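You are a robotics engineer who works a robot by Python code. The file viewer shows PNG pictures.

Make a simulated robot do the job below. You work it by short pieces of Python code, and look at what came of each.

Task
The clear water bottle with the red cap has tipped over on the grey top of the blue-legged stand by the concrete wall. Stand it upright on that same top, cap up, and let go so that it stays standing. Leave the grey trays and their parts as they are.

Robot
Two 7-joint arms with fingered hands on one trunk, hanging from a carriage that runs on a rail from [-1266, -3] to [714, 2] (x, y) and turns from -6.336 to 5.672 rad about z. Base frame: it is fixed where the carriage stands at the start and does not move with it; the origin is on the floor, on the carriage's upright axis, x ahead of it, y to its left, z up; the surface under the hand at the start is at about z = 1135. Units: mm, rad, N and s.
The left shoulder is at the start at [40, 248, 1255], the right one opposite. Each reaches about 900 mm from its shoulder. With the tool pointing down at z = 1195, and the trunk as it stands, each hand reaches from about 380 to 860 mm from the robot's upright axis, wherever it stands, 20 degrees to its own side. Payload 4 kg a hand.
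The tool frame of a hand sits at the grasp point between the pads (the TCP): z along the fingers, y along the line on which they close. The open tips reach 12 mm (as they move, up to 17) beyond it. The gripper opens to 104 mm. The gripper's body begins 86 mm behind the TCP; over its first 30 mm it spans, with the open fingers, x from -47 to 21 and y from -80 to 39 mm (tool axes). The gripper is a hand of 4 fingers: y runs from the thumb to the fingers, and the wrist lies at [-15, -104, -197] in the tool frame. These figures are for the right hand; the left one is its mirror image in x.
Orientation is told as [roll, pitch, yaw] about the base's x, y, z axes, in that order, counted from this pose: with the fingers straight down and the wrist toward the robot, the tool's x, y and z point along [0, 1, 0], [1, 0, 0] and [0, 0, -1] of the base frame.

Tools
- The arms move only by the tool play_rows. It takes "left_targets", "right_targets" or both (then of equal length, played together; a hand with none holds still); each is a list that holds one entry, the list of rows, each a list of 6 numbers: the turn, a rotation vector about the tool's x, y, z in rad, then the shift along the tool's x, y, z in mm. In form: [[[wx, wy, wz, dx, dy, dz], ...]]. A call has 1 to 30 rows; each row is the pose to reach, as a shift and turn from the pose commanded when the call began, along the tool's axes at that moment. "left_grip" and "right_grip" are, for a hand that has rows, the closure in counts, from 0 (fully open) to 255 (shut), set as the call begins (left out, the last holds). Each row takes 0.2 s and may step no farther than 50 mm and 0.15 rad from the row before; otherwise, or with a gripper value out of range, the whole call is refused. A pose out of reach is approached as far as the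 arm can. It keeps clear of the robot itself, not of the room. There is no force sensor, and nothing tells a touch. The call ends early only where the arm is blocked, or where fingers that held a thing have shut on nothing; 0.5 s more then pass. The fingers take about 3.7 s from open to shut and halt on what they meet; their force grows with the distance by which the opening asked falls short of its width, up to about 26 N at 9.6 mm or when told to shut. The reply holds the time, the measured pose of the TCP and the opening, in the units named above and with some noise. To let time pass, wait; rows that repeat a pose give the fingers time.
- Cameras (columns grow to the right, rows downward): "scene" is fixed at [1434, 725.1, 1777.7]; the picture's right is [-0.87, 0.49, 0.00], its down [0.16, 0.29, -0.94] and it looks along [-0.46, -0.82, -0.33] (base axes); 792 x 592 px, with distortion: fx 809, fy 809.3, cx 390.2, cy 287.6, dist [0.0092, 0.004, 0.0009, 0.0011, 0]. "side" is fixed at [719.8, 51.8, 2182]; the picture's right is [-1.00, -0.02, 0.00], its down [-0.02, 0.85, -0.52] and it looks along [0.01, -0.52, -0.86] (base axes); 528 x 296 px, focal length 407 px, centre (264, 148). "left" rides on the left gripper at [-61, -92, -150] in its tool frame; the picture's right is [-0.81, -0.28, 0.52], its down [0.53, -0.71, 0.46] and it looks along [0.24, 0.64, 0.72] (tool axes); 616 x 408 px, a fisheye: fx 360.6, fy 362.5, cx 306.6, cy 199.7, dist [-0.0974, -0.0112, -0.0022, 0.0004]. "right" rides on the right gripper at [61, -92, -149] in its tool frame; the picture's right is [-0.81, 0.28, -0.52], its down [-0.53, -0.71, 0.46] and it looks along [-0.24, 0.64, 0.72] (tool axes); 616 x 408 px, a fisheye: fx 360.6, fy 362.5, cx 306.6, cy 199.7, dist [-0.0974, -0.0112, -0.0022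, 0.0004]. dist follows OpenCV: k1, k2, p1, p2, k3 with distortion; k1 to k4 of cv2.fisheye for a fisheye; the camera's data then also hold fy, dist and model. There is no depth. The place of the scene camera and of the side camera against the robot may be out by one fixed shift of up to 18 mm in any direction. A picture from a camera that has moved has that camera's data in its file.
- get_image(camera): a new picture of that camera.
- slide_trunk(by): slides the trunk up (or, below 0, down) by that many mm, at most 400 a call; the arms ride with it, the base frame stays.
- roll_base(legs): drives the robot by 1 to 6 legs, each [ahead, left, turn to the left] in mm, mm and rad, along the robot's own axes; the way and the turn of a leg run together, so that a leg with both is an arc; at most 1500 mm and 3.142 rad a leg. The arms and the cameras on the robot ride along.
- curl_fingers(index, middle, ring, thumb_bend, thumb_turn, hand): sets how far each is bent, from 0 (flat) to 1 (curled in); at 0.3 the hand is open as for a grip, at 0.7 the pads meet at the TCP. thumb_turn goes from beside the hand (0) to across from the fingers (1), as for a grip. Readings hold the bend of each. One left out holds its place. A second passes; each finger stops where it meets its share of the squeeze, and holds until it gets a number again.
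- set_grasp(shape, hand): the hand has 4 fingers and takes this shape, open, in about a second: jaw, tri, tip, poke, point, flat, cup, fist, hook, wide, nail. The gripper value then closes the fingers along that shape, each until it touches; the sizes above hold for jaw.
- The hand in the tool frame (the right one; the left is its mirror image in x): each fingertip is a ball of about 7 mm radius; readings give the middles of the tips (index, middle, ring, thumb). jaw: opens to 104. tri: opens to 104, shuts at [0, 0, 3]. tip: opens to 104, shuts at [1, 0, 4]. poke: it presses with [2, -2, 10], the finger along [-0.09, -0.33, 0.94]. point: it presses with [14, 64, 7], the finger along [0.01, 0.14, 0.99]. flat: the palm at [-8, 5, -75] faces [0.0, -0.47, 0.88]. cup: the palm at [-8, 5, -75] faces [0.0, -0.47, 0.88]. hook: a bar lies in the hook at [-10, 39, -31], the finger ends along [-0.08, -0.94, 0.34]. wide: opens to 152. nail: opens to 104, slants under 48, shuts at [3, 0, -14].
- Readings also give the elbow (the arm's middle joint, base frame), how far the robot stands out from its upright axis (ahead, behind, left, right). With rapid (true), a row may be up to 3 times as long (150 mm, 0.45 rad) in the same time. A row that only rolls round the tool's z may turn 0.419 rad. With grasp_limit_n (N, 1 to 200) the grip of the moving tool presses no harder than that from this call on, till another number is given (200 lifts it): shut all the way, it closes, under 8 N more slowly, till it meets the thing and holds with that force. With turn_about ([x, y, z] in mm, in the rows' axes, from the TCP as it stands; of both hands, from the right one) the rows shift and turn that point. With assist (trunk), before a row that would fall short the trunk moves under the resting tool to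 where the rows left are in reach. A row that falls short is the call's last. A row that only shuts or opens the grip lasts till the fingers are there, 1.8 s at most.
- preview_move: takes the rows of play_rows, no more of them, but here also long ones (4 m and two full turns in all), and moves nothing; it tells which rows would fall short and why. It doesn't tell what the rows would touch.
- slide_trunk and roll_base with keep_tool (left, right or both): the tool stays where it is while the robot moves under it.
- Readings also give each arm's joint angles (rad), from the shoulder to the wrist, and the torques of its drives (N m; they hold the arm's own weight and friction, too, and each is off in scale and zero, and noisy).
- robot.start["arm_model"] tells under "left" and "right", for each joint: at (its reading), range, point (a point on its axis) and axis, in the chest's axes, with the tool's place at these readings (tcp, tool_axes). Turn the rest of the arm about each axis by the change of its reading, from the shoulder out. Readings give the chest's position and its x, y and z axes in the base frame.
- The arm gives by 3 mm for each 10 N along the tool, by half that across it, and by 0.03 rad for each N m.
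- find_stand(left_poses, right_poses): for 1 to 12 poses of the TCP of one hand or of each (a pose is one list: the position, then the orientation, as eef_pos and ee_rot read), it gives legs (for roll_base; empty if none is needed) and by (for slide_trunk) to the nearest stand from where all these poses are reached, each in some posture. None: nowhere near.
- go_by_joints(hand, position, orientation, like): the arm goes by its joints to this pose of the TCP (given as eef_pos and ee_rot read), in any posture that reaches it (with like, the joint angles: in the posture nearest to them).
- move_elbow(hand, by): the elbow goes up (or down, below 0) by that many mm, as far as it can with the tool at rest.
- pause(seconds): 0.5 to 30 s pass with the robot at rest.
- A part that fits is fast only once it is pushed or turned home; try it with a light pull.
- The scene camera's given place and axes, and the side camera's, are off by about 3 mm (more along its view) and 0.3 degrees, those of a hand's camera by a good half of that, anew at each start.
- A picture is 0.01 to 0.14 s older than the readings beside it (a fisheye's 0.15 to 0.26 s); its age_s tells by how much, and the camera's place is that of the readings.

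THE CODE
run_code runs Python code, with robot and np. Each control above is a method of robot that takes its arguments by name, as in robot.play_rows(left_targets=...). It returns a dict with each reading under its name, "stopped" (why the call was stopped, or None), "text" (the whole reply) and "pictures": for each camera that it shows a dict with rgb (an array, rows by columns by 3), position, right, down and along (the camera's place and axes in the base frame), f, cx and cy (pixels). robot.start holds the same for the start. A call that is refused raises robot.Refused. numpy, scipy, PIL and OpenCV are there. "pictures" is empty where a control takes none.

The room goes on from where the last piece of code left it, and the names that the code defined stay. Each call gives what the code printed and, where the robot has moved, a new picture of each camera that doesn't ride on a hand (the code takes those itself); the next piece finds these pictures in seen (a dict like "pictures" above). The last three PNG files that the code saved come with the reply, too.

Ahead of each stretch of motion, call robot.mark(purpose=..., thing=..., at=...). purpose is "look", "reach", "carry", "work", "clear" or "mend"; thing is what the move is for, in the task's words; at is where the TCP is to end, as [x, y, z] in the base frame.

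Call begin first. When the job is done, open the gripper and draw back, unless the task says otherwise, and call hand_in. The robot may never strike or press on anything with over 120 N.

Request:
begin()

```text
The code runs in /workdir/runs/start0.
t: 0.0
left_eef_pos: [636.2, -24.2, 1342.5]
left_ee_rot: [0.0, 0.0, 0.002]
left_opening: 103.7
left_shape: jaw
left_bend: [0.3, 0.3, 0.3, 0.3, 0.97]
left_fingertips: [[-5.7, 57.8, 2.9], [10.8, 59.1, 4.1], [28.3, 59.4, 1.1], [-0.2, -59.1, 2.0]]
left_joint angles: [1.758, -0.023, -0.918, 0.995, 0.81, -1.796, 0.771]
left_joint torques: [19.05, 2.6, 5.35, 1.46, -0.44, 0.42, -0.04]
left_elbow: [357.1, 217.8, 1334.1]
right_eef_pos: [361.5, -423.2, 1447.7]
right_ee_rot: [-0.002, 0.001, 0.001]
right_opening: 103.7
right_shape: jaw
right_bend: [0.3, 0.3, 0.3, 0.3, 0.97]
right_fingertips: [[6.0, 57.9, 3.5], [-10.9, 59.2, 3.3], [-27.9, 58.6, 0.6], [0.8, -59.2, 1.9]]
right_joint angles: [2.377, 1.304, -1.274, 1.735, 1.695, -2.011, 0.464]
right_joint torques: [7.43, -10.32, 4.4, -2.07, -0.15, 0.64, 0.08]
right_elbow: [114.4, -552.6, 1345.4]
trunk travel left (down, up): [-377.0, 386.0]
robot x, y, heading: [-0.3, 1.2, 0.004]
stands out: [712.0, 94.0, 316.0, 622.0]
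chest position: [0.2, -0.3, 1254.1]
chest axes: [[1.0, 0.0, 0.0], [0.0, 1.0, 0.0], [0.0, 0.0, 1.0]]
at 0 s; pictures: scene, side
```

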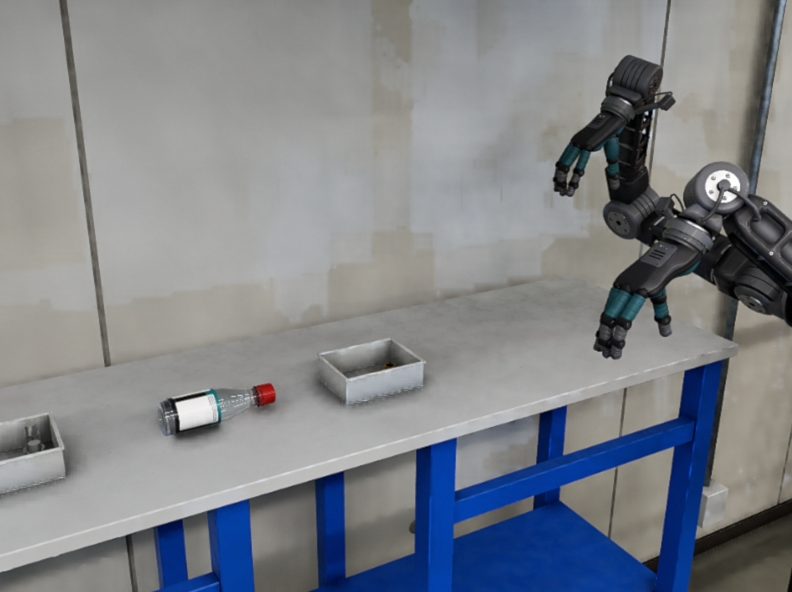

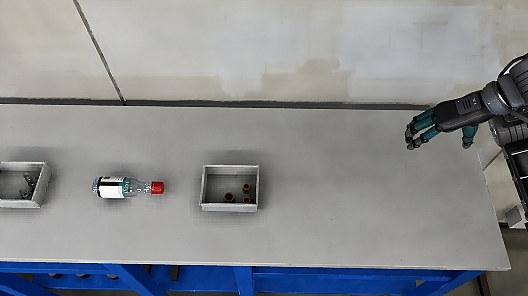

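```python
import cv2, json
from PIL import Image
print(robot.start.keys())
for k,v in robot.start.items():
    if k not in('pictures','text'): print(k, v)
for c,p in robot.start['pictures'].items():
    print(c,{k:(v if k!='rgb' else v.shape) for k,v in p.items()})
P=robot.start['pictures']
im=Image.fromarray(P['scene']['rgb']).crop((130,350,310,470)).resize((1080,720),Image.BICUBIC); im.save('a.png')
im=Image.fromarray(P['side']['rgb']).crop((75,155,185,220)).resize((1100,650),Image.BICUBIC); im.save('b.png')
```

```text
dict_keys(['stopped', 'text', 't', 'left_eef_pos', 'left_ee_rot', 'left_opening', 'left_shape', 'left_bend', 'left_fingertips', 'left_joint angles', 'left_joint torques', 'left_elbow', 'right_eef_pos', 'right_ee_rot', 'right_opening', 'right_shape', 'right_bend', 'right_fingertips', 'right_joint angles', 'right_joint torques', 'right_elbow', 'trunk travel left (down, up)', 'robot x, y, heading', 'stands out', 'chest position', 'chest axes', 'pictures', 'arm_model'])
stopped None
t 0.0
left_eef_pos [636.2, -24.2, 1342.5]
left_ee_rot [0.0, 0.0, 0.002]
left_opening 103.7
left_shape jaw
left_bend [0.3, 0.3, 0.3, 0.3, 0.97]
left_fingertips [[-5.7, 57.8, 2.9], [10.8, 59.1, 4.1], [28.3, 59.4, 1.1], [-0.2, -59.1, 2.0]]
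left_joint angles [1.758, -0.023, -0.918, 0.995, 0.81, -1.796, 0.771]
left_joint torques [19.05, 2.6, 5.35, 1.46, -0.44, 0.42, -0.04]
left_elbow [357.1, 217.8, 1334.1]
right_eef_pos [361.5, -423.2, 1447.7]
right_ee_rot [-0.002, 0.001, 0.001]
right_opening 103.7
right_shape jaw
right_bend [0.3, 0.3, 0.3, 0.3, 0.97]
right_fingertips [[6.0, 57.9, 3.5], [-10.9, 59.2, 3.3], [-27.9, 58.6, 0.6], [0.8, -59.2, 1.9]]
right_joint angles [2.377, 1.304, -1.274, 1.735, 1.695, -2.011, 0.464]
right_joint torques [7.43, -10.32, 4.4, -2.07, -0.15, 0.64, 0.08]
right_elbow [114.4, -552.6, 1345.4]
trunk travel left (down, up) [-377.0, 386.0]
robot x, y, heading [-0.3, 1.2, 0.004]
stands out [712.0, 94.0, 316.0, 622.0]
chest position [0.2, -0.3, 1254.1]
chest axes [[1.0, 0.0, 0.0], [0.0, 1.0, 0.0], [0.0, 0.0, 1.0]]
arm_model {'left': {'at': [1.75737, -0.02321, -0.91857, 0.99501, 0.81001, -1.79542, 0.77144], 'range': [[-1.15192, 2.96706], [-0.40143, 2.56563], [-2.56563, 2.56563], [0.03491, 2.51327], [-2.86234, 2.86234], [-2.00713, 2.00713], [-3.00197, 3.00197]], 'point': [[40.0, 176.5, 0.0], [40.0, 248.3, 0.0], [135.6, 246.0, 18.1], [354.7, 216.3, 78.5], [430.1, 152.6, 140.6], [531.7, -9.7, 283.7], [564.8, -9.7, 239.7]], 'axis': [[0.0, -1.0, 0.0], [-0.1855, 0.0, 0.9826], [-0.9824, 0.0232, -0.1855], [0.1336, -0.6068, -0.7835], [-0.4252, 0.679, -0.5984], [-0.5563, -0.7176, -0.4191], [-0.6014, -0.0004, 0.7989]], 'slides': [False, False, False, False, False, False, False], 'tcp': [636.1, -24.6, 86.4], 'tool_axes': [[-0.0011, 1.0, -0.0003], [1.0, 0.0011, -0.0005], [-0.0005, -0.0003, -1.0]]}, 'right': {'at': [2.37784, 1.30341, -1.27322, 1.73538, 1.69541, -2.0101, 0.46461], 'range': [[-1.15192, 2.96706], [-0.40143, 2.56563], [-2.56563, 2.56563], [0.03491, 2.51327], [-2.86234, 2.86234], [-2.00713, 2.00713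], [-3.00197, 3.00197]], 'point': [[40.0, -176.5, 0.0], [40.0, -248.3, 0.0], [57.8, -342.1, 18.6], [112.4, -553.4, 88.7], [164.0, -535.6, 191.7], [257.3, -438.3, 389.1], [290.4, -438.4, 345.1]], 'axis': [[0.0, -1.0, 0.0], [0.7222, 0.0, -0.6917], [0.1827, -0.9645, 0.1908], [-0.886, -0.0774, 0.4571], [0.3904, 0.4071, 0.8257], [0.3582, -0.8934, 0.2711], [0.6016, -0.0012, -0.7988]], 'slides': [False, False, False, False, False, False, False], 'tcp': [361.7, -423.6, 191.8], 'tool_axes': [[-0.0004, 1.0, -0.0018], [1.0, 0.0004, -0.0003], [-0.0003, -0.0018, -1.0]]}}
scene {'position': array([1434. ,  725.1, 1777.7]), 'right': array([-0.8732,  0.4874,  0.    ]), 'down': array([ 0.1621,  0.2905, -0.943 ]), 'along': array([-0.4596, -0.8235, -0.3327]), 'f': 809.0, 'cx': 390.2, 'cy': 287.6, 'fy': 809.3, 'dist': array([0.0092, 0.004 , 0.0009, 0.0011, 0.    ]), 'model': 'radial', 'age_s': 0.052, 'rgb': (592, 792, 3)}
right {'position': array([ 270.5, -362.2, 1596.4]), 'right': array([ 0.2764, -0.8096,  0.5179]), 'down': array([-0.7136, -0.5338, -0.4536]), 'along': array([ 0.6437, -0.2442, -0.7253]), 'f': 360.6, 'cx': 306.6, 'cy': 199.7, 'fy': 362.5, 'dist': array([-0.0974, -0.0112, -0.0022,  0.0004]), 'model': 'fisheye', 'age_s': 0.259, 'rgb': (408, 616, 3)}
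left {'position': array([ 545.6,  -85.5, 1492. ]), 'right': array([-0.2749, -0.8108, -0.5168]), 'down': array([-0.7139,  0.5322, -0.4551]), 'along': array([ 0.644 ,  0.2438, -0.7252]), 'f': 360.6, 'cx': 306.6, 'cy': 199.7, 'fy': 362.5, 'dist': array([-0.0974, -0.0112, -0.0022,  0.0004]), 'model': 'fisheye', 'age_s': 0.176, 'rgb': (408, 616, 3)}
side {'position': array([ 719.8,   51.8, 2182. ]), 'right': array([-0.9998, -0.0204,  0.    ]), 'down': array([-0.0174,  0.8549, -0.5185]), 'along': array([ 0.0106, -0.5184, -0.8551]), 'f': 406.6, 'cx': 264.0, 'cy': 148.0, 'age_s': 0.047, 'rgb': (296, 528, 3)}
at 0 s; pictures: a.png, b.png
```

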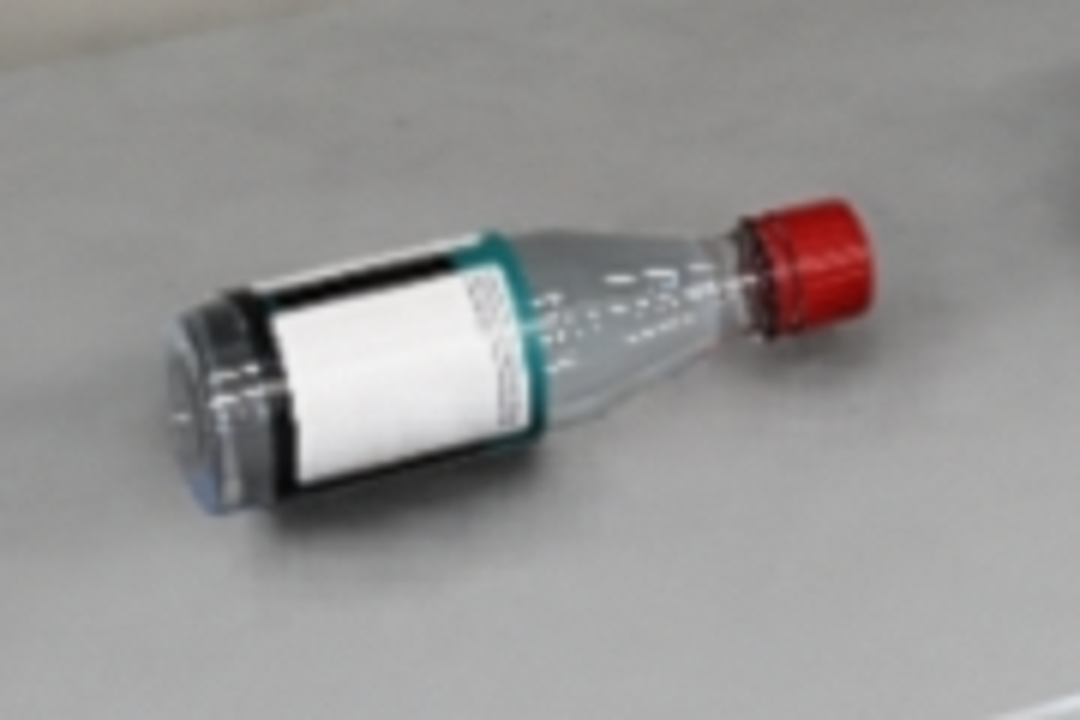

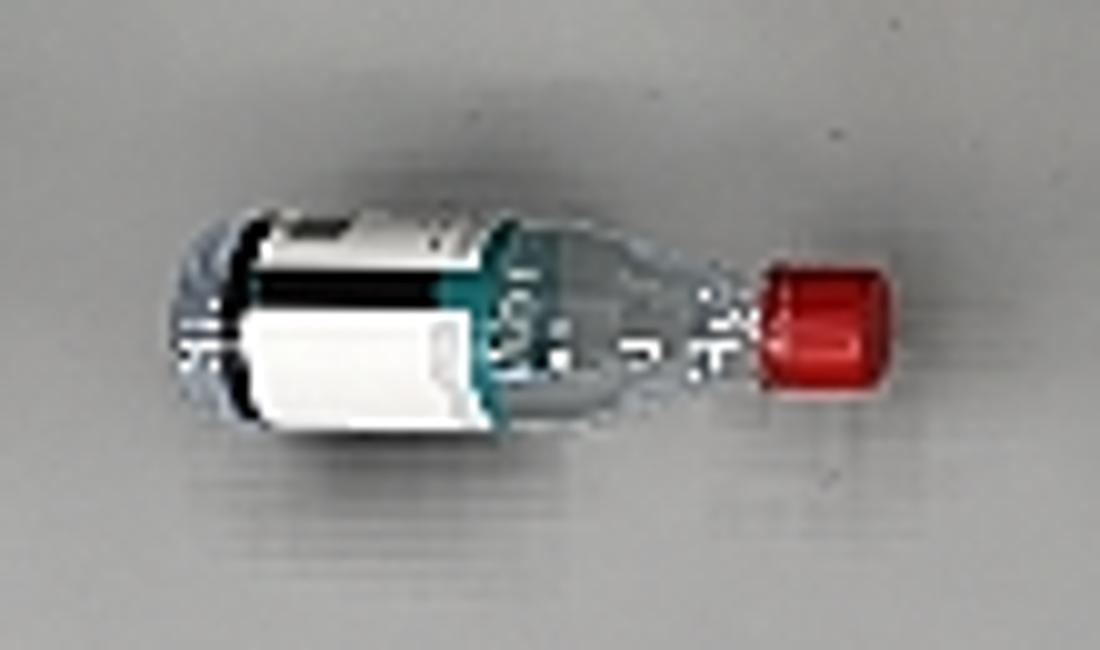

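```python
def ray(p,u,v):
    K=np.array([[p['f'],0,p['cx']],[0,p.get('fy',p['f']),p['cy']],[0,0,1.]])
    pt=np.array([[[u,v]]],float)
    if p.get('model')=='fisheye': n=cv2.fisheye.undistortPoints(pt,K,np.array(p['dist']))[0,0]
    elif 'dist' in p: n=cv2.undistortPoints(pt,K,np.array(p['dist']))[0,0]
    else: n=np.array([(u-p['cx'])/p['f'],(v-p['cy'])/p['f']])
    d=np.array(p['right'])*n[0]+np.array(p['down'])*n[1]+np.array(p['along'])
    return np.array(p['position'],float),d/np.linalg.norm(d)
def proj(p,X):
    X=np.atleast_2d(np.array(X,float))-np.array(p['position'])
    C=np.stack([X@np.array(p['right']),X@np.array(p['down']),X@np.array(p['along'])],1)
    K=np.array([[p['f'],0,p['cx']],[0,p.get('fy',p['f']),p['cy']],[0,0,1.]])
    if p.get('model')=='fisheye': return cv2.fisheye.projectPoints(C[:,None],np.zeros(3),np.zeros(3),K,np.array(p['dist']))[0][:,0]
    return cv2.projectPoints(C,np.zeros(3),np.zeros(3),K,np.array(p.get('dist',np.zeros(5))))[0][:,0]
def tri(*rs):
    A=np.zeros((3,3));b=np.zeros(3)
    for o,d in rs:
        M=np.eye(3)-np.outer(d,d);A+=M;b+=M@o
    X=np.linalg.solve(A,b)
    return X,[np.linalg.norm(np.cross(X-o,d)) for o,d in rs]
def onz(p,u,v,z):
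    o,d=ray(p,u,v);return o+d*(z-o[2])/d[2]
np.set_printoptions(precision=2,suppress=True)
sc,sd=P['scene'],P['side']
A=lambda u,v:(130+(u+.5)/6-.5,350+(v+.5)/6-.5)
B=lambda u,v:(75+(u+.5)/10-.5,155+(v+.5)/10-.5)
print('cap',tri(ray(sc,*A(815,266)),ray(sd,*B(828,328))))
print('base',tri(ray(sc,*A(195,412)),ray(sd,*B(215,322))))
print('label',tri(ray(sc,*A(385,365)),ray(sd,*B(385,322))))
print('table near corner',tri(ray(sc,738,345),ray(sd,510,267)))
print('tray corners')
for a,b in [((319,354),(203,165.5)),((390,339),(259,165.5)),((425,362),(257.5,205)),((347,379),(199.5,204))]:
    print(tri(ray(sc,*a),ray(sd,*b)))
for uv in [(0,104),(430,110),(510,267),(0,259),(47,162),(41,203)]:
    print(uv,onz(sd,*uv,1135))
for uv in [(0,386),(555,279),(738,345),(0,557)]:
    print(uv,onz(sc,*uv,1135))
Image.fromarray(P['left']['rgb']).save('a.png');Image.fromarray(P['right']['rgb']).save('b.png')
Image.fromarray(P['scene']['rgb']).resize((1584,1184),Image.BICUBIC).save('c.png')
```

```text
cap (array([1025.21, -432.66, 1163.29]), [np.float64(0.31511288891800066), np.float64(0.3151128889180492)])
base (array([1196.04, -431.53, 1163.43]), [np.float64(1.1550693763630862), np.float64(1.1550693763631272)])
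label (array([1146.95, -430.71, 1165.4 ]), [np.float64(0.0728787828635637), np.float64(0.07287878286387682)])
table near corner (array([  92.47, -242.97, 1126.88]), [np.float64(1.091585360710101), np.float64(1.0915853607101782)])
tray corners
(array([ 900.99, -491.19, 1185.99]), [np.float64(0.3154523419505768), np.float64(0.31545234195046623)])
(array([ 747.21, -501.  , 1178.19]), [np.float64(2.7555442423975123), np.float64(2.755544242397625)])
(array([ 746.64, -378.89, 1180.35]), [np.float64(1.0361216884914068), np.float64(1.0361216884913018)])
(array([ 900.32, -376.94, 1184.37]), [np.float64(1.1302455852852296), np.float64(1.1302455852850624)])
(0, 104) [1586.81 -731.38 1135.  ]
(430, 110) [ 205.86 -735.58 1135.  ]
(510, 267) [  96.51 -239.92 1135.  ]
(0, 259) [1407.9 -233.7 1135. ]
(47, 162) [1371.77 -521.59 1135.  ]
(41, 203) [1349.64 -391.3  1135.  ]
(0, 386) [1406.3  -746.11 1135.  ]
(555, 279) [ 161.12 -723.85 1135.  ]
(738, 345) [ 110.24 -231.45 1135.  ]
(0, 557) [1448.25 -232.7  1135.  ]
at 0 s; pictures: a.png, b.png, c.png
```

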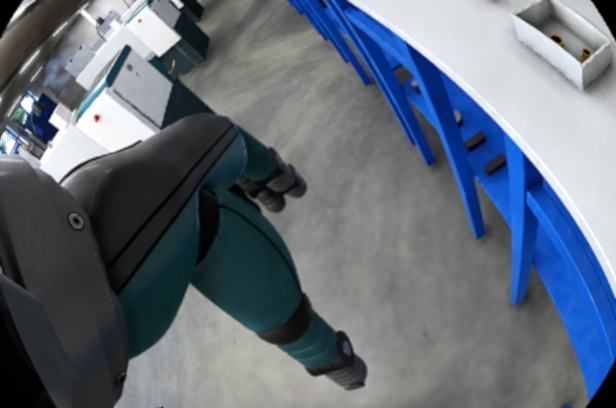

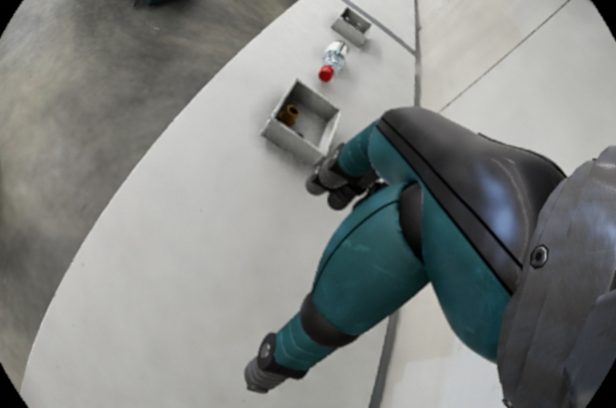

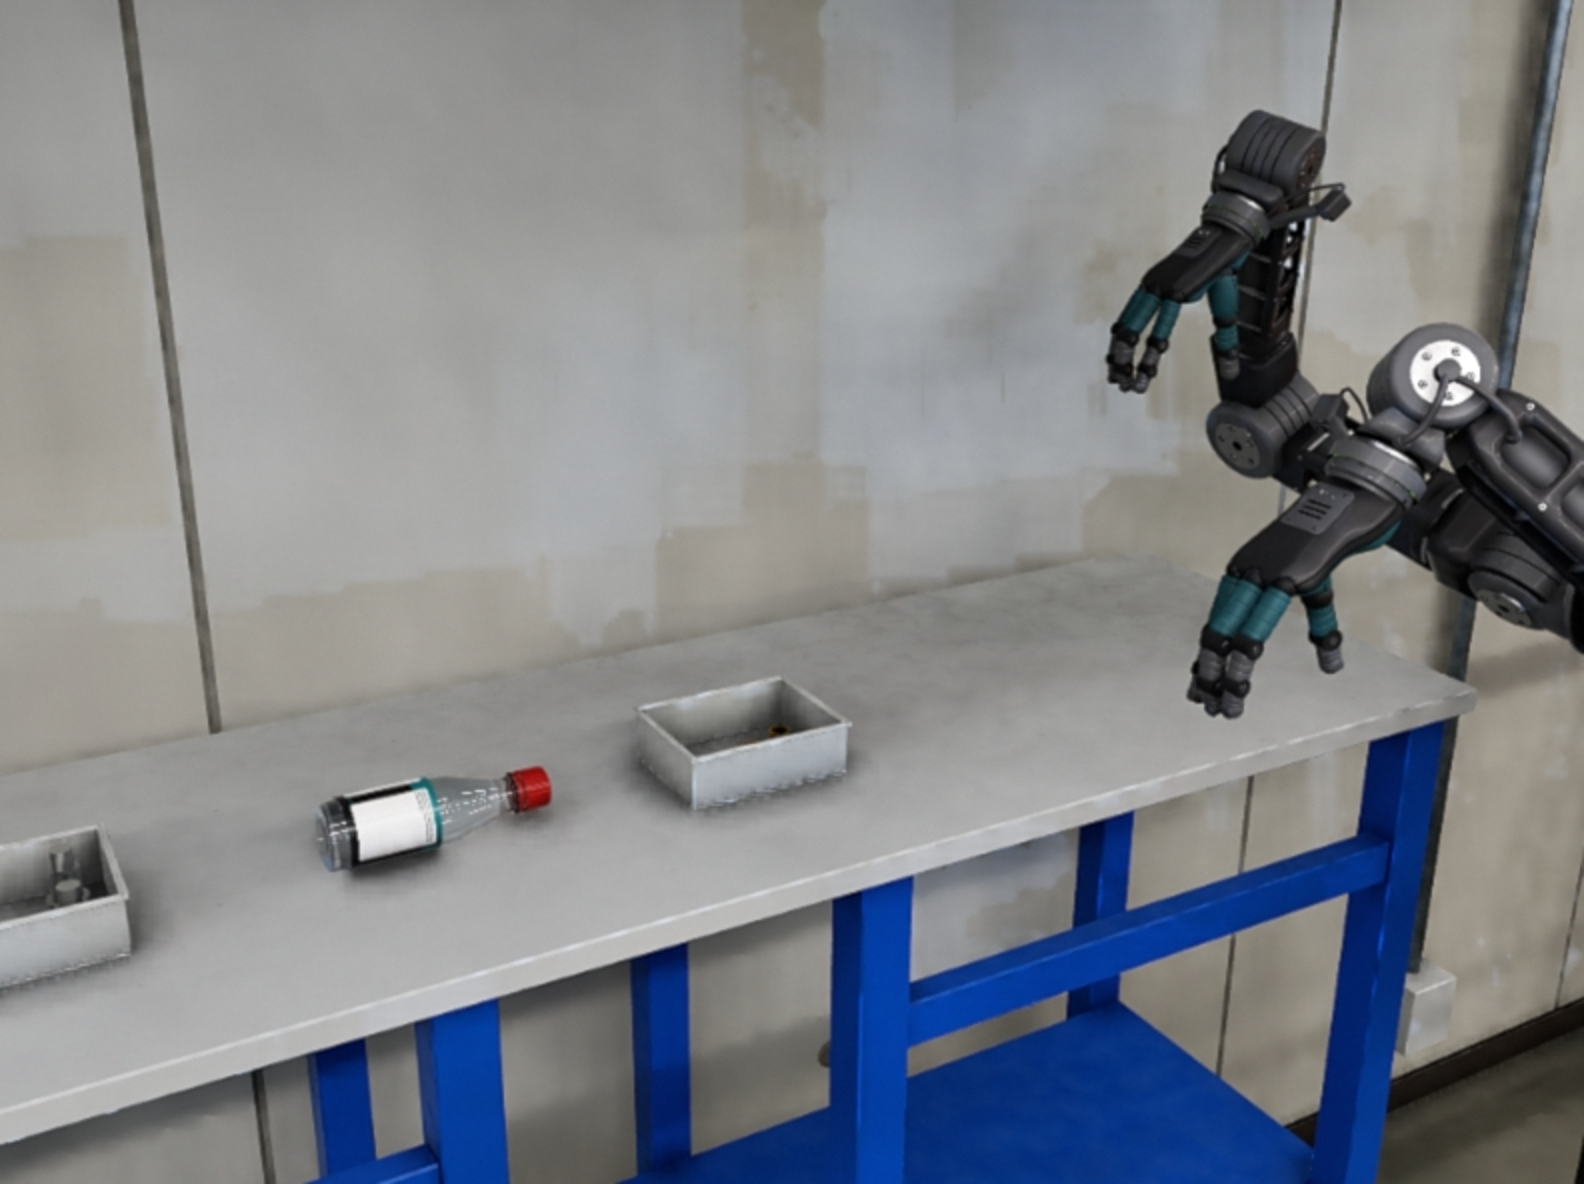

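```python
from scipy.spatial.transform import Rotation as Rot, Slerp
R0=np.array([[0,1,0],[1,0,0],[0,0,-1.]]).T
def Rof(rpy): return Rot.from_euler('xyz',rpy).as_matrix()@R0
def rpyof(R): return Rot.from_matrix(R@R0.T).as_euler('xyz')
def tips(s,h):
    return np.array(s[h+'_eef_pos'])+np.array(s[h+'_fingertips'])@Rof(s[h+'_ee_rot']).T
def crop(p,box,k,pts=None,name='a.png',lines=None):
    im=np.array(Image.fromarray(p['rgb']).crop(box).resize(((box[2]-box[0])*k,(box[3]-box[1])*k),Image.BICUBIC)).copy()
    f=lambda uv:(int(round((uv[0]-box[0]+.5)*k-.5)),int(round((uv[1]-box[1]+.5)*k-.5)))
    if pts is not None:
        for uv in proj(p,pts): cv2.circle(im,f(uv),3,(255,255,0),-1)
    if lines is not None:
        for L in lines:
            cv2.polylines(im,[np.array([f(uv) for uv in proj(p,L)],np.int32)],False,(0,255,0),1)
    if name: Image.fromarray(im).save(name)
    return im
s=robot.start
a=crop(sc,(580,290,690,370),7,tips(s,'left'),None)
b=crop(sc,(535,135,645,215),7,tips(s,'right'),None)
Image.fromarray(np.hstack([a,b])).save('a.png')
crop(sd,(390,100,490,165),10,tips(s,'right'),'b.png')
crop(P['right'],(250,0,390,180),6,[[1025.2,-432.7,1163.3],[901,-491,1186],[747,-501,1178],[746.6,-379,1180],[900,-377,1184]],'c.png')
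Rg=Rof([0,0,-np.pi/2])
def Rplace(yaw): return Rot.from_euler('z',yaw).as_matrix()@Rot.from_euler('y',np.pi/2).as_matrix()@Rg
print(Rg,Rplace(1.0),rpyof(Rplace(1.0)))
print(robot.find_stand(left_poses=[[1115,-431,1163,0,0,-np.pi/2],[1115,-410,1222,*rpyof(Rplace(1.0))]]))
```

```text
[[ 1.  0.  0.]
 [ 0. -1.  0.]
 [ 0.  0. -1.]] [[-0.    0.84 -0.54]
 [ 0.   -0.54 -0.84]
 [-1.   -0.   -0.  ]] [-1.57  0.   -0.57]
{'stopped': None, 'text': 'legs: [[597.4, 1.6, 0.0], [0.0, 0.0, -1.047]]\nby: 0.0', 'legs': [[597.4, 1.6, 0.0], [0.0, 0.0, -1.047]], 'by': 0.0, 'pictures': {}}
at 0 s; pictures: scene, side, a.png, b.png, c.png
```

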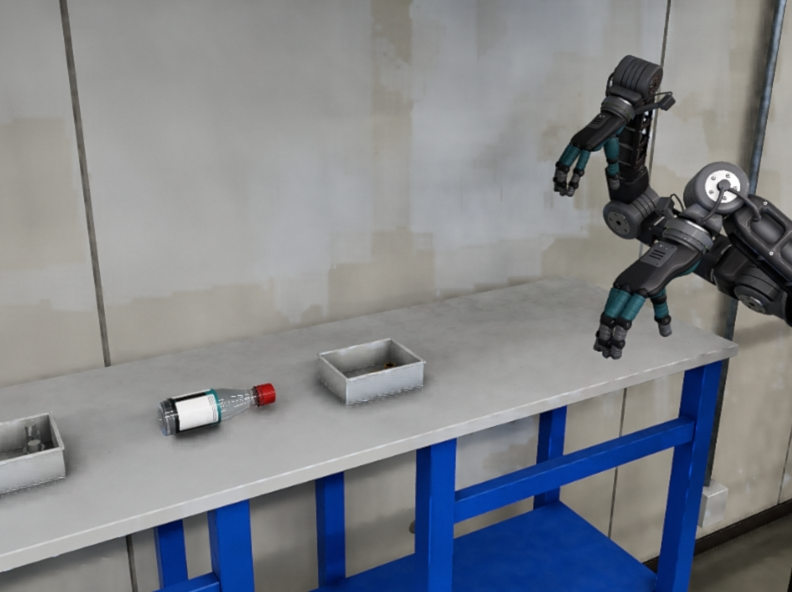

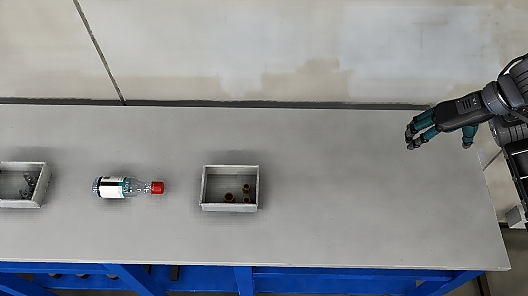

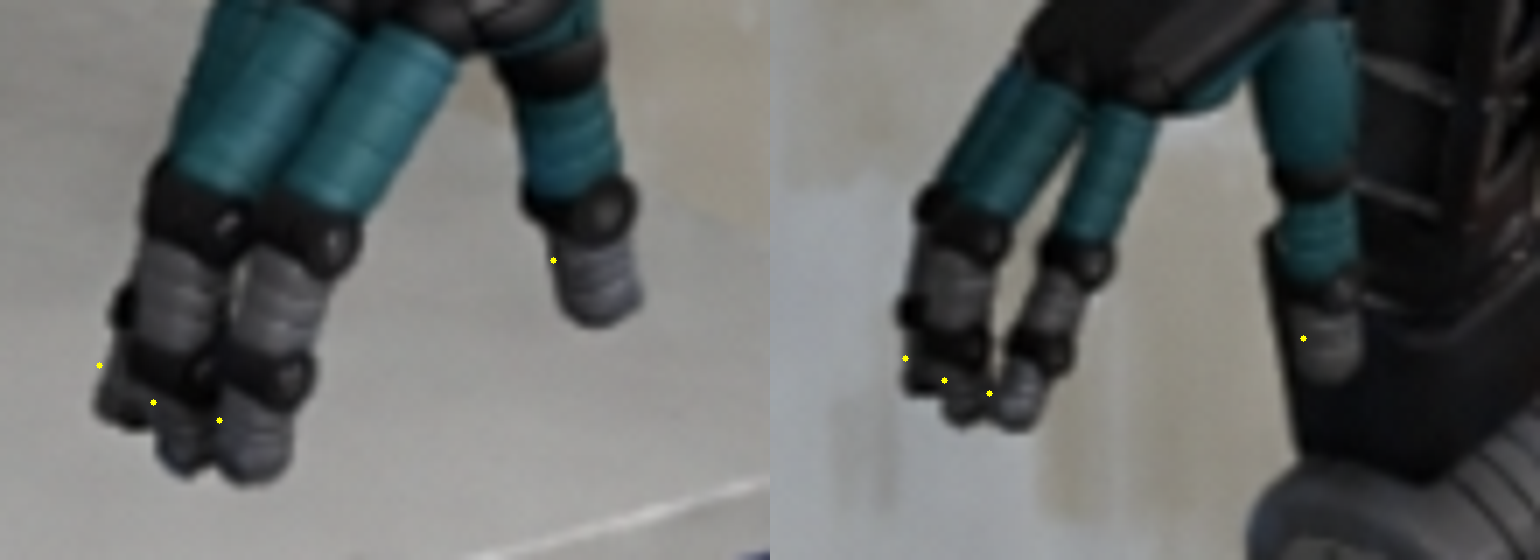

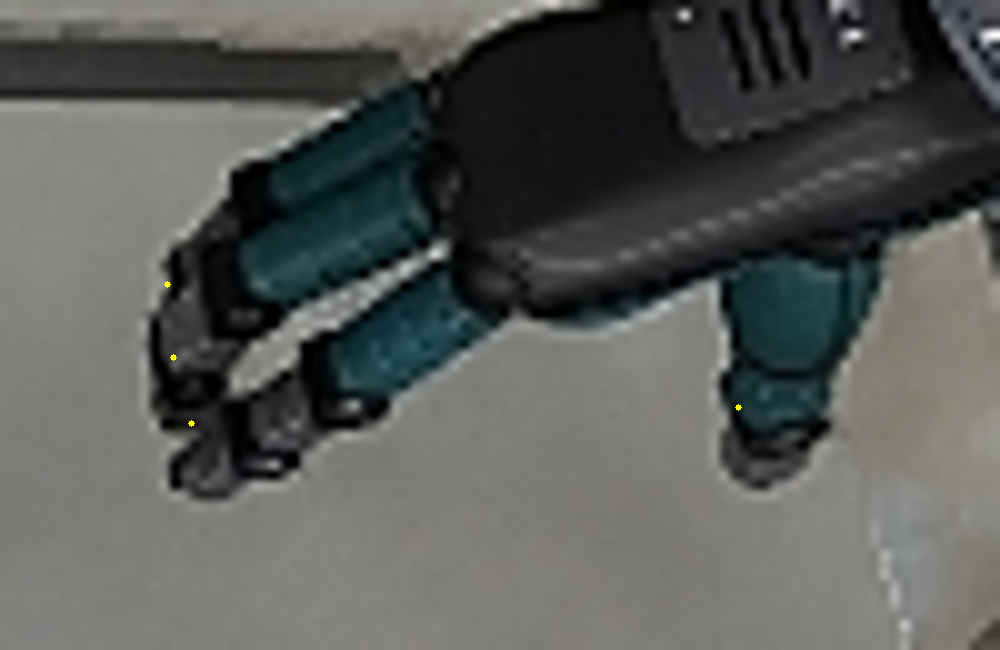

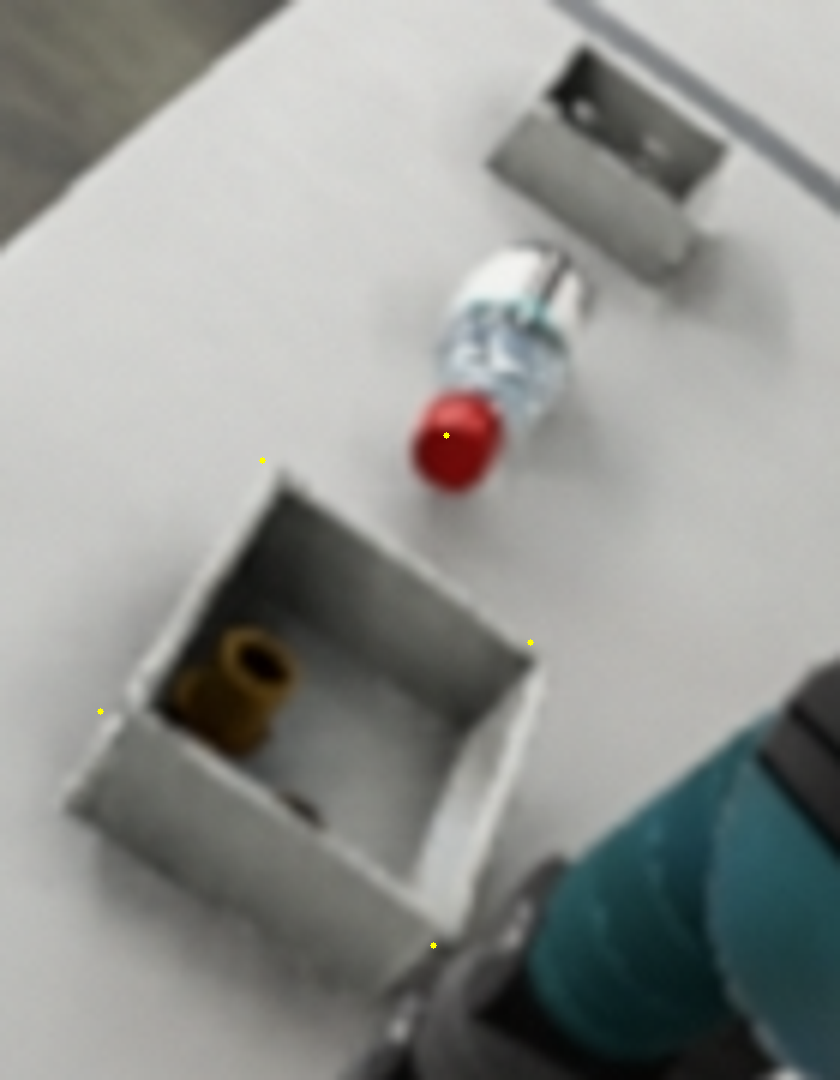

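```python
from scipy.optimize import least_squares
def unc(box,k,u,v): return (box[0]+(u+.5)/k-.5, box[1]+(v+.5)/k-.5)
tl,tr=tips(s,'left'),tips(s,'right')
obs=[(sc,tl[3],unc((580,290),7,597,290)),(sc,tl[2],unc((580,290),7,253,450)),(sc,tr[3],unc((535,135),7,561,356)),(sc,tr[0],unc((535,135),7,245,408)),(sd,tr[3],unc((390,100),10,762,456)),(sd,tr[0],unc((390,100),10,207,468))]
r=least_squares(lambda d:np.concatenate([proj(p,X+d)[0]-uv for p,X,uv in obs]),np.zeros(3))
print('apparent - true',r.x,r.fun)
off=r.x
M=s['arm_model']['left']
q0=np.array(M['at']);pts_=np.array(M['point']);ax=np.array(M['axis']);ax/=np.linalg.norm(ax,axis=1)[:,None];rng=np.array(M['range'])
def fk(q):
    R=np.eye(3);t=np.zeros(3);J=[]
    for i in range(7):
        J.append(R@pts_[i]+t)
        Ri=Rot.from_rotvec(ax[i]*(q[i]-q0[i])).as_matrix()
        t=R@(pts_[i]-Ri@pts_[i])+t;R=R@Ri
    return R@np.array(M['tcp'])+t,R@np.array(M['tool_axes']).T,np.array(J)
def ik(p,R,stand,qs):
    c=np.array([stand[0],0,stand[2]]);H=Rot.from_euler('z',stand[1]).as_matrix()
    pl=H.T@(p-c);Rl=H.T@R
    def f(q):
        a,b,_=fk(q)
        return np.r_[a-pl,300*Rot.from_matrix(b@Rl.T).as_rotvec(),2*(q-qs)]
    r=least_squares(f,np.clip(qs,rng[:,0]+.031,rng[:,1]-.031),bounds=(rng[:,0]+.03,rng[:,1]-.03))
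    J=fk(r.x)[2]@H.T+c
    return r.x,np.linalg.norm(r.fun[:6]),J
def simulate(stand,ways,verbose=True):
    c=np.array([stand[0],0,stand[2]]);H=Rot.from_euler('z',stand[1]).as_matrix()
    q=q0.copy();p,R,_=fk(q);p=H@p+c;R=H@R
    print('stand',stand,'tcp',p)
    for p1,R1 in ways:
        sl=Slerp([0,1],Rot.from_matrix([R,R1]));em=0
        for t in np.linspace(0,1,9)[1:]:
            q,e,J=ik(p+(p1-p)*t,sl(t).as_matrix(),stand,q);em=max(em,e)
        print('  q',q,'err %.1f'%em,'elbow',J[3].round(),'wrist',J[5].round())
        p,R=p1,R1
for stand in [(700,-.75,1254),(700,-.75,1400),(650,-.9,1254),(650,-.9,1400),(700,-1.05,1254),(700,-1.05,1400)]:
    simulate(stand,[(np.array([1118,-442,1270.]),Rg),(np.array([1118,-442,1163.]),Rg),(np.array([1118,-442,1230.]),Rg),(np.array([1118,-410,1260.]),Rplace(1.4)),(np.array([1118,-410,1220.]),Rplace(1.4))])
```

```text
apparent - true [-2.74  8.54 -3.64] [-0.54 -0.32  0.98  0.08  0.09 -0.11  0.34  0.45 -0.85 -0.54 -0.13 -0.15]
stand (700, -0.75, 1254) tcp [1148.66 -451.59 1340.4 ]
  q [ 1.51  0.12 -0.81  1.25  1.11 -1.61  0.12] err 0.0 elbow [1147.  -56. 1255.] wrist [1133. -338. 1467.]
  q [ 1.3   0.2  -0.87  1.41  1.04 -1.49  0.15] err 0.0 elbow [1157.  -32. 1186.] wrist [1133. -338. 1360.]
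  q [ 1.42  0.15 -0.83  1.32  1.09 -1.57  0.13] err 0.0 elbow [1153.  -47. 1227.] wrist [1133. -338. 1427.]
  q [ 0.41 -0.12 -0.4   2.13 -0.09 -0.98  1.67] err 0.0 elbow [975.  12. 971.] wrist [1049. -198. 1245.]
  q [ 0.31 -0.09 -0.42  2.12 -0.1  -0.88  1.68] err 0.0 elbow [962.  37. 957.] wrist [1049. -198. 1205.]
stand (700, -0.75, 1400) tcp [1148.66 -451.59 1486.4 ]
  q [ 1.25  0.23 -0.93  1.44  1.03 -1.41  0.16] err 0.0 elbow [1161.  -20. 1316.] wrist [1133. -338. 1467.]
  q [ 1.09  0.27 -1.01  1.45  0.94 -1.25  0.14] err 0.0 elbow [1153.    2. 1266.] wrist [1133. -338. 1360.]
  q [ 1.19  0.25 -0.96  1.46  1.   -1.35  0.15] err 0.0 elbow [1159.  -11. 1296.] wrist [1133. -338. 1427.]
  q [ 0.04 -0.23 -0.32  2.02  0.02 -0.56  1.35] err 0.0 elbow [ 873.   64. 1088.] wrist [1049. -198. 1245.]
  q [ 0.   -0.19 -0.32  1.95  0.05 -0.45  1.35] err 0.0 elbow [ 872.   82. 1083.] wrist [1049. -198. 1205.]
stand (650, -0.9, 1254) tcp [1026.14 -513.57 1340.4 ]
  q [ 1.47  0.35 -0.75  1.32  1.13 -1.65  0.09] err 0.0 elbow [1136.  -65. 1244.] wrist [1133. -338. 1467.]
  q [ 1.25  0.43 -0.78  1.48  1.07 -1.51  0.11] err 0.0 elbow [1144.  -36. 1178.] wrist [1133. -338. 1360.]
  q [ 1.38  0.39 -0.76  1.39  1.11 -1.6   0.1 ] err 0.0 elbow [1141.  -54. 1217.] wrist [1133. -338. 1427.]
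  q [ 0.4   0.04 -0.19  2.18  0.04 -1.    1.66] err 0.0 elbow [971.   6. 967.] wrist [1049. -198. 1245.]
  q [ 0.3   0.05 -0.2   2.17  0.03 -0.89  1.66] err 0.0 elbow [956.  31. 953.] wrist [1049. -198. 1205.]
stand (650, -0.9, 1400) tcp [1026.14 -513.57 1486.4 ]
  q [ 1.2   0.47 -0.84  1.51  1.07 -1.43  0.12] err 0.0 elbow [1147.  -22. 1310.] wrist [1133. -338. 1467.]
  q [ 1.02  0.5  -0.89  1.52  0.99 -1.25  0.1 ] err 0.0 elbow [1139.    2. 1263.] wrist [1133. -338. 1360.]
  q [ 1.13  0.49 -0.86  1.53  1.04 -1.36  0.11] err 0.0 elbow [1145.  -12. 1291.] wrist [1133. -338. 1427.]
  q [ 0.06 -0.11 -0.11  2.07  0.14 -0.59  1.36] err 0.0 elbow [ 872.   59. 1080.] wrist [1049. -198. 1245.]
  q [ 0.01 -0.08 -0.12  2.01  0.16 -0.47  1.35] err 0.0 elbow [ 869.   78. 1077.] wrist [1049. -198. 1205.]
stand (700, -1.05, 1254) tcp [ 995.17 -564.01 1340.4 ]
  q [ 1.39  0.52 -0.69  1.6   1.13 -1.74  0.29] err 0.0 elbow [1205.  -92. 1225.] wrist [1133. -338. 1467.]
  q [ 1.16  0.61 -0.73  1.75  1.06 -1.58  0.3 ] err 0.0 elbow [1213.  -56. 1163.] wrist [1133. -338. 1360.]
  q [ 1.3   0.56 -0.7   1.67  1.11 -1.68  0.3 ] err 0.0 elbow [1210.  -79. 1200.] wrist [1133. -338. 1427.]
  q [ 0.3   0.15 -0.2   2.38 -0.11 -1.1   1.82] err 0.0 elbow [1033.    3.  955.] wrist [1049. -198. 1245.]
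  q [ 0.18  0.16 -0.2   2.37 -0.15 -0.97  1.85] err 0.0 elbow [1017.   36.  943.] wrist [1049. -198. 1205.]
stand (700, -1.05, 1400) tcp [ 995.17 -564.01 1486.4 ]
  q [ 1.11  0.66 -0.79  1.78  1.05 -1.48  0.32] err 0.0 elbow [1218.  -39. 1300.] wrist [1133. -338. 1467.]
  q [ 0.92  0.7  -0.85  1.79  0.94 -1.29  0.31] err 0.0 elbow [1212.   -9. 1257.] wrist [1133. -338. 1360.]
  q [ 1.04  0.68 -0.81  1.79  1.01 -1.41  0.32] err 0.0 elbow [1217.  -27. 1283.] wrist [1133. -338. 1427.]
  q [-0.11 -0.08 -0.11  2.26 -0.1  -0.59  1.56] err 0.0 elbow [ 909.   78. 1075.] wrist [1049. -198. 1245.]
  q [-0.16 -0.07 -0.1   2.19 -0.1  -0.46  1.57] err 0.0 elbow [ 901.   96. 1076.] wrist [1049. -198. 1205.]
at 0 s; pictures: none, as the robot has not moved
```

```python
for stand in [(610,-.75,1254),(610,-.85,1254)]:
  for yw in (1.1,1.5):
    Rp=Rplace(yw)
    simulate(stand,[(np.array([1118,-442,1260.]),Rg),(np.array([1118,-442,1163.]),Rg),(np.array([1118,-442,1230.]),Rg),(np.array([1118,-410,1260.]),Rp),(np.array([1118,-410,1220.]),Rp),(np.array([1118,-410,1240.])-110*Rp[:,2],Rp)])
# bottle outline check
def bottle_lines(base,axis,prof,p):
    axis=axis/np.linalg.norm(axis);L=[]
    e1=np.cross(axis,[.1,.9,.3]);e1/=np.linalg.norm(e1);e2=np.cross(axis,e1);th=np.linspace(0,2*np.pi,40)
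    for h,r in prof: L.append(base+axis*h+r*(np.outer(np.cos(th),e1)+np.outer(np.sin(th),e2)))
    return L
prof=[(0,24),(5,28),(15,29),(88,29),(103,28),(157,16.5),(186,16.5)]
b0=np.array([1197.5,-431,1164.]);ba=np.array([-1,-.008,0.])
crop(sc,(130,350,310,470),6,None,'a.png',bottle_lines(b0,ba,prof,sc))
crop(sd,(75,155,185,220),10,None,'b.png',bottle_lines(b0,ba,prof,sd));
```

```text
stand (610, -0.75, 1254) tcp [1058.66 -451.59 1340.4 ]
  q [ 1.54  0.14 -0.78  1.    1.14 -1.55 -0.12] err 0.0 elbow [1063.  -49. 1267.] wrist [1133. -337. 1457.]
  q [ 1.34  0.22 -0.82  1.16  1.09 -1.44 -0.09] err 0.0 elbow [1074.  -28. 1202.] wrist [1133. -338. 1360.]
  q [ 1.48  0.17 -0.79  1.06  1.12 -1.52 -0.11] err 0.0 elbow [1068.  -42. 1245.] wrist [1133. -337. 1427.]
  q [ 0.6   0.12 -0.19  1.84  0.73 -0.88  1.29] err 0.0 elbow [ 983.   36. 1005.] wrist [1114. -187. 1245.]
  q [ 0.52  0.13 -0.2   1.83  0.77 -0.8   1.23] err 0.0 elbow [970.  53. 990.] wrist [1114. -187. 1205.]
  q [ 0.46  0.32 -0.02  1.95  1.03 -0.9   1.17] err 0.0 elbow [997. 116. 991.] wrist [1164.  -89. 1225.]
stand (610, -0.75, 1254) tcp [1058.66 -451.59 1340.4 ]
  q [ 1.54  0.14 -0.78  1.    1.14 -1.55 -0.12] err 0.0 elbow [1063.  -49. 1267.] wrist [1133. -337. 1457.]
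  q [ 1.34  0.22 -0.82  1.16  1.09 -1.44 -0.09] err 0.0 elbow [1074.  -28. 1202.] wrist [1133. -338. 1360.]
  q [ 1.48  0.17 -0.79  1.06  1.12 -1.52 -0.11] err 0.0 elbow [1068.  -42. 1245.] wrist [1133. -337. 1427.]
  q [ 0.49 -0.13 -0.24  1.98 -0.04 -0.92  1.59] err 0.0 elbow [904.  -3. 985.] wrist [1028. -206. 1245.]
  q [ 0.4  -0.11 -0.25  1.97 -0.04 -0.82  1.59] err 0.0 elbow [890.  18. 970.] wrist [1028. -206. 1205.]
  q [ 0.28  0.06 -0.11  2.28  0.19 -0.98  1.55] err 0.0 elbow [906.  85. 951.] wrist [1036.  -96. 1225.]
stand (610, -0.85, 1254) tcp [1011.33 -494.13 1340.4 ]
  q [ 1.49  0.3  -0.76  1.16  1.14 -1.59 -0.05] err 0.0 elbow [1089.  -55. 1251.] wrist [1133. -337. 1457.]
  q [ 1.29  0.37 -0.79  1.31  1.09 -1.47 -0.03] err 0.0 elbow [1097.  -31. 1190.] wrist [1133. -338. 1360.]
  q [ 1.43  0.32 -0.76  1.22  1.13 -1.56 -0.04] err 0.0 elbow [1093.  -47. 1230.] wrist [1133. -337. 1427.]
  q [ 0.54  0.22 -0.11  1.94  0.72 -0.89  1.35] err 0.0 elbow [997.  35. 997.] wrist [1114. -187. 1245.]
  q [ 0.45  0.22 -0.12  1.93  0.75 -0.81  1.29] err 0.0 elbow [984.  54. 982.] wrist [1114. -187. 1205.]
  q [ 0.36  0.41  0.1   2.03  1.04 -0.89  1.22] err 0.0 elbow [1009.  121.  987.] wrist [1164.  -89. 1225.]
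stand (610, -0.85, 1254) tcp [1011.33 -494.13 1340.4 ]
  q [ 1.49  0.3  -0.76  1.16  1.14 -1.59 -0.05] err 0.0 elbow [1089.  -55. 1251.] wrist [1133. -337. 1457.]
  q [ 1.29  0.37 -0.79  1.31  1.09 -1.47 -0.03] err 0.0 elbow [1097.  -31. 1190.] wrist [1133. -338. 1360.]
  q [ 1.43  0.32 -0.76  1.22  1.13 -1.56 -0.04] err 0.0 elbow [1093.  -47. 1230.] wrist [1133. -337. 1427.]
  q [ 0.45 -0.03 -0.18  2.08 -0.04 -0.96  1.65] err 0.0 elbow [923.  -4. 976.] wrist [1028. -206. 1245.]
  q [ 0.36 -0.02 -0.19  2.07 -0.05 -0.85  1.65] err 0.0 elbow [908.  19. 961.] wrist [1028. -206. 1205.]
  q [ 0.22  0.15 -0.02  2.36  0.19 -0.99  1.62] err 0.0 elbow [924.  90. 947.] wrist [1036.  -96. 1225.]
at 0 s; pictures: a.png, b.png
```

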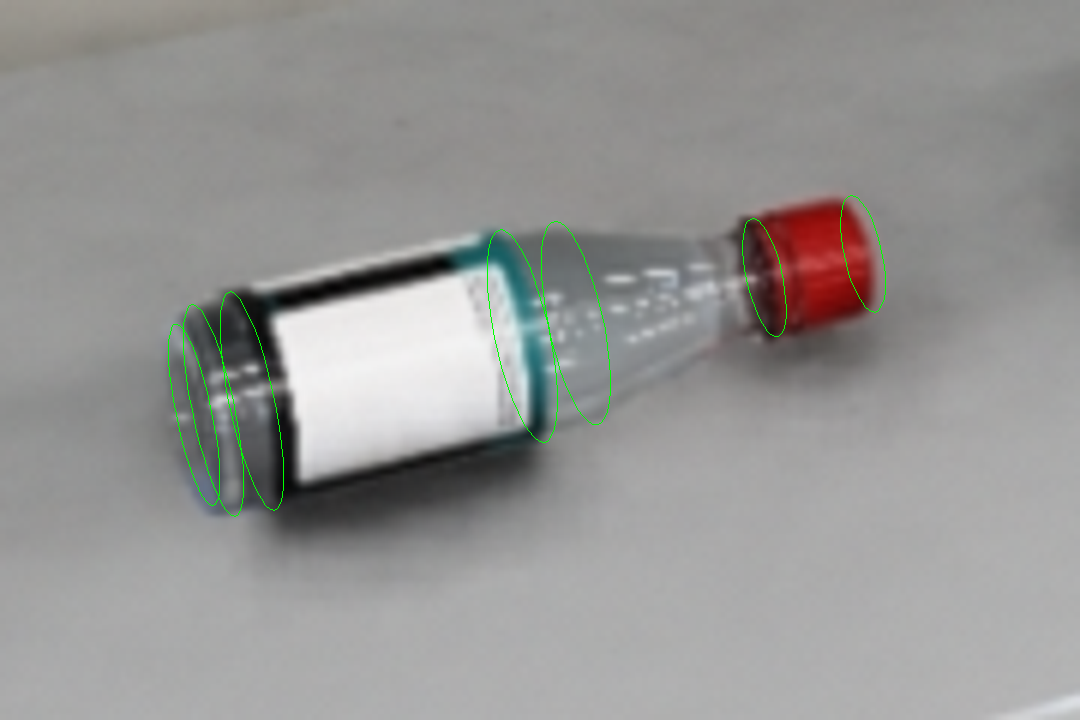

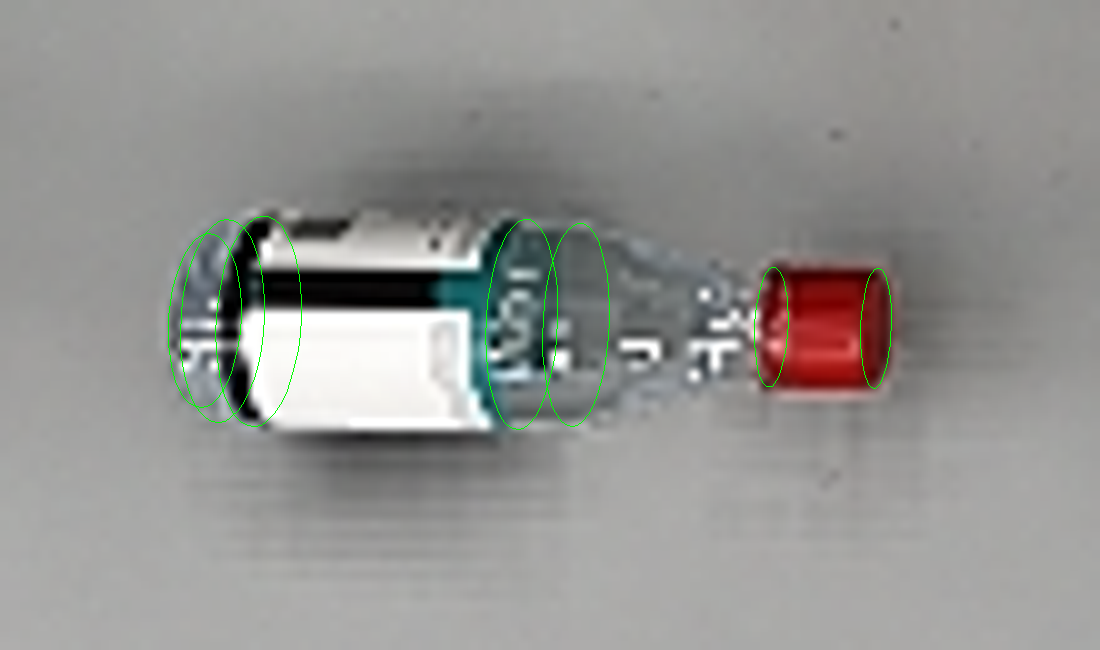

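```python
robot.mark(purpose='reach',thing='clear water bottle with the red cap',at=[1070,-451,1342])
s=robot.roll_base(legs=[[620,0,0],[0,0,-0.75]])
print(s['text'])
def shot(c):
    r=robot.get_image(camera=c);return r['pictures'][c]
L1=shot('left')
crop(L1,(0,0,616,408),2,None,'a.png',bottle_lines(b0-off,ba,prof,L1));
```

```text
t: 5.6
left_eef_pos: [1084.5, -440.7, 1341.5]
left_ee_rot: [0.0, 0.001, -0.73]
left_opening: 103.7
left_shape: jaw
left_bend: [0.3, 0.3, 0.3, 0.3, 0.97]
left_fingertips: [[-5.7, 57.8, 2.9], [10.8, 59.1, 4.1], [28.3, 59.4, 1.1], [-0.2, -59.1, 2.0]]
left_joint angles: [1.758, -0.023, -0.918, 0.995, 0.81, -1.796, 0.771]
left_joint torques: [19.2, 2.44, 5.35, 2.31, -0.35, 0.62, -0.09]
left_elbow: [1034.6, -74.0, 1331.2]
right_eef_pos: [613.2, -555.1, 1447.1]
right_ee_rot: [-0.002, 0.001, -0.731]
right_opening: 103.7
right_shape: jaw
right_bend: [0.3, 0.3, 0.3, 0.3, 0.97]
right_fingertips: [[6.0, 57.9, 3.5], [-10.9, 59.2, 3.3], [-27.9, 58.6, 0.6], [0.8, -59.2, 1.9]]
right_joint angles: [2.377, 1.304, -1.274, 1.735, 1.695, -2.011, 0.464]
right_joint torques: [7.62, -10.94, 4.34, -2.33, -0.17, 0.55, 0.07]
right_elbow: [341.8, -484.9, 1342.7]
trunk travel left (down, up): [-377.0, 386.0]
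robot x, y, heading: [628.2, 2.0, -0.731]
stands out: [712.0, 94.0, 316.0, 622.0]
chest position: [627.2, 2.2, 1255.2]
chest axes: [[0.7453, -0.6668, 0.0], [0.6668, 0.7453, 0.0], [-0.0001, 0.0, 1.0]]
at 6 s; pictures: scene, side, a.png
```

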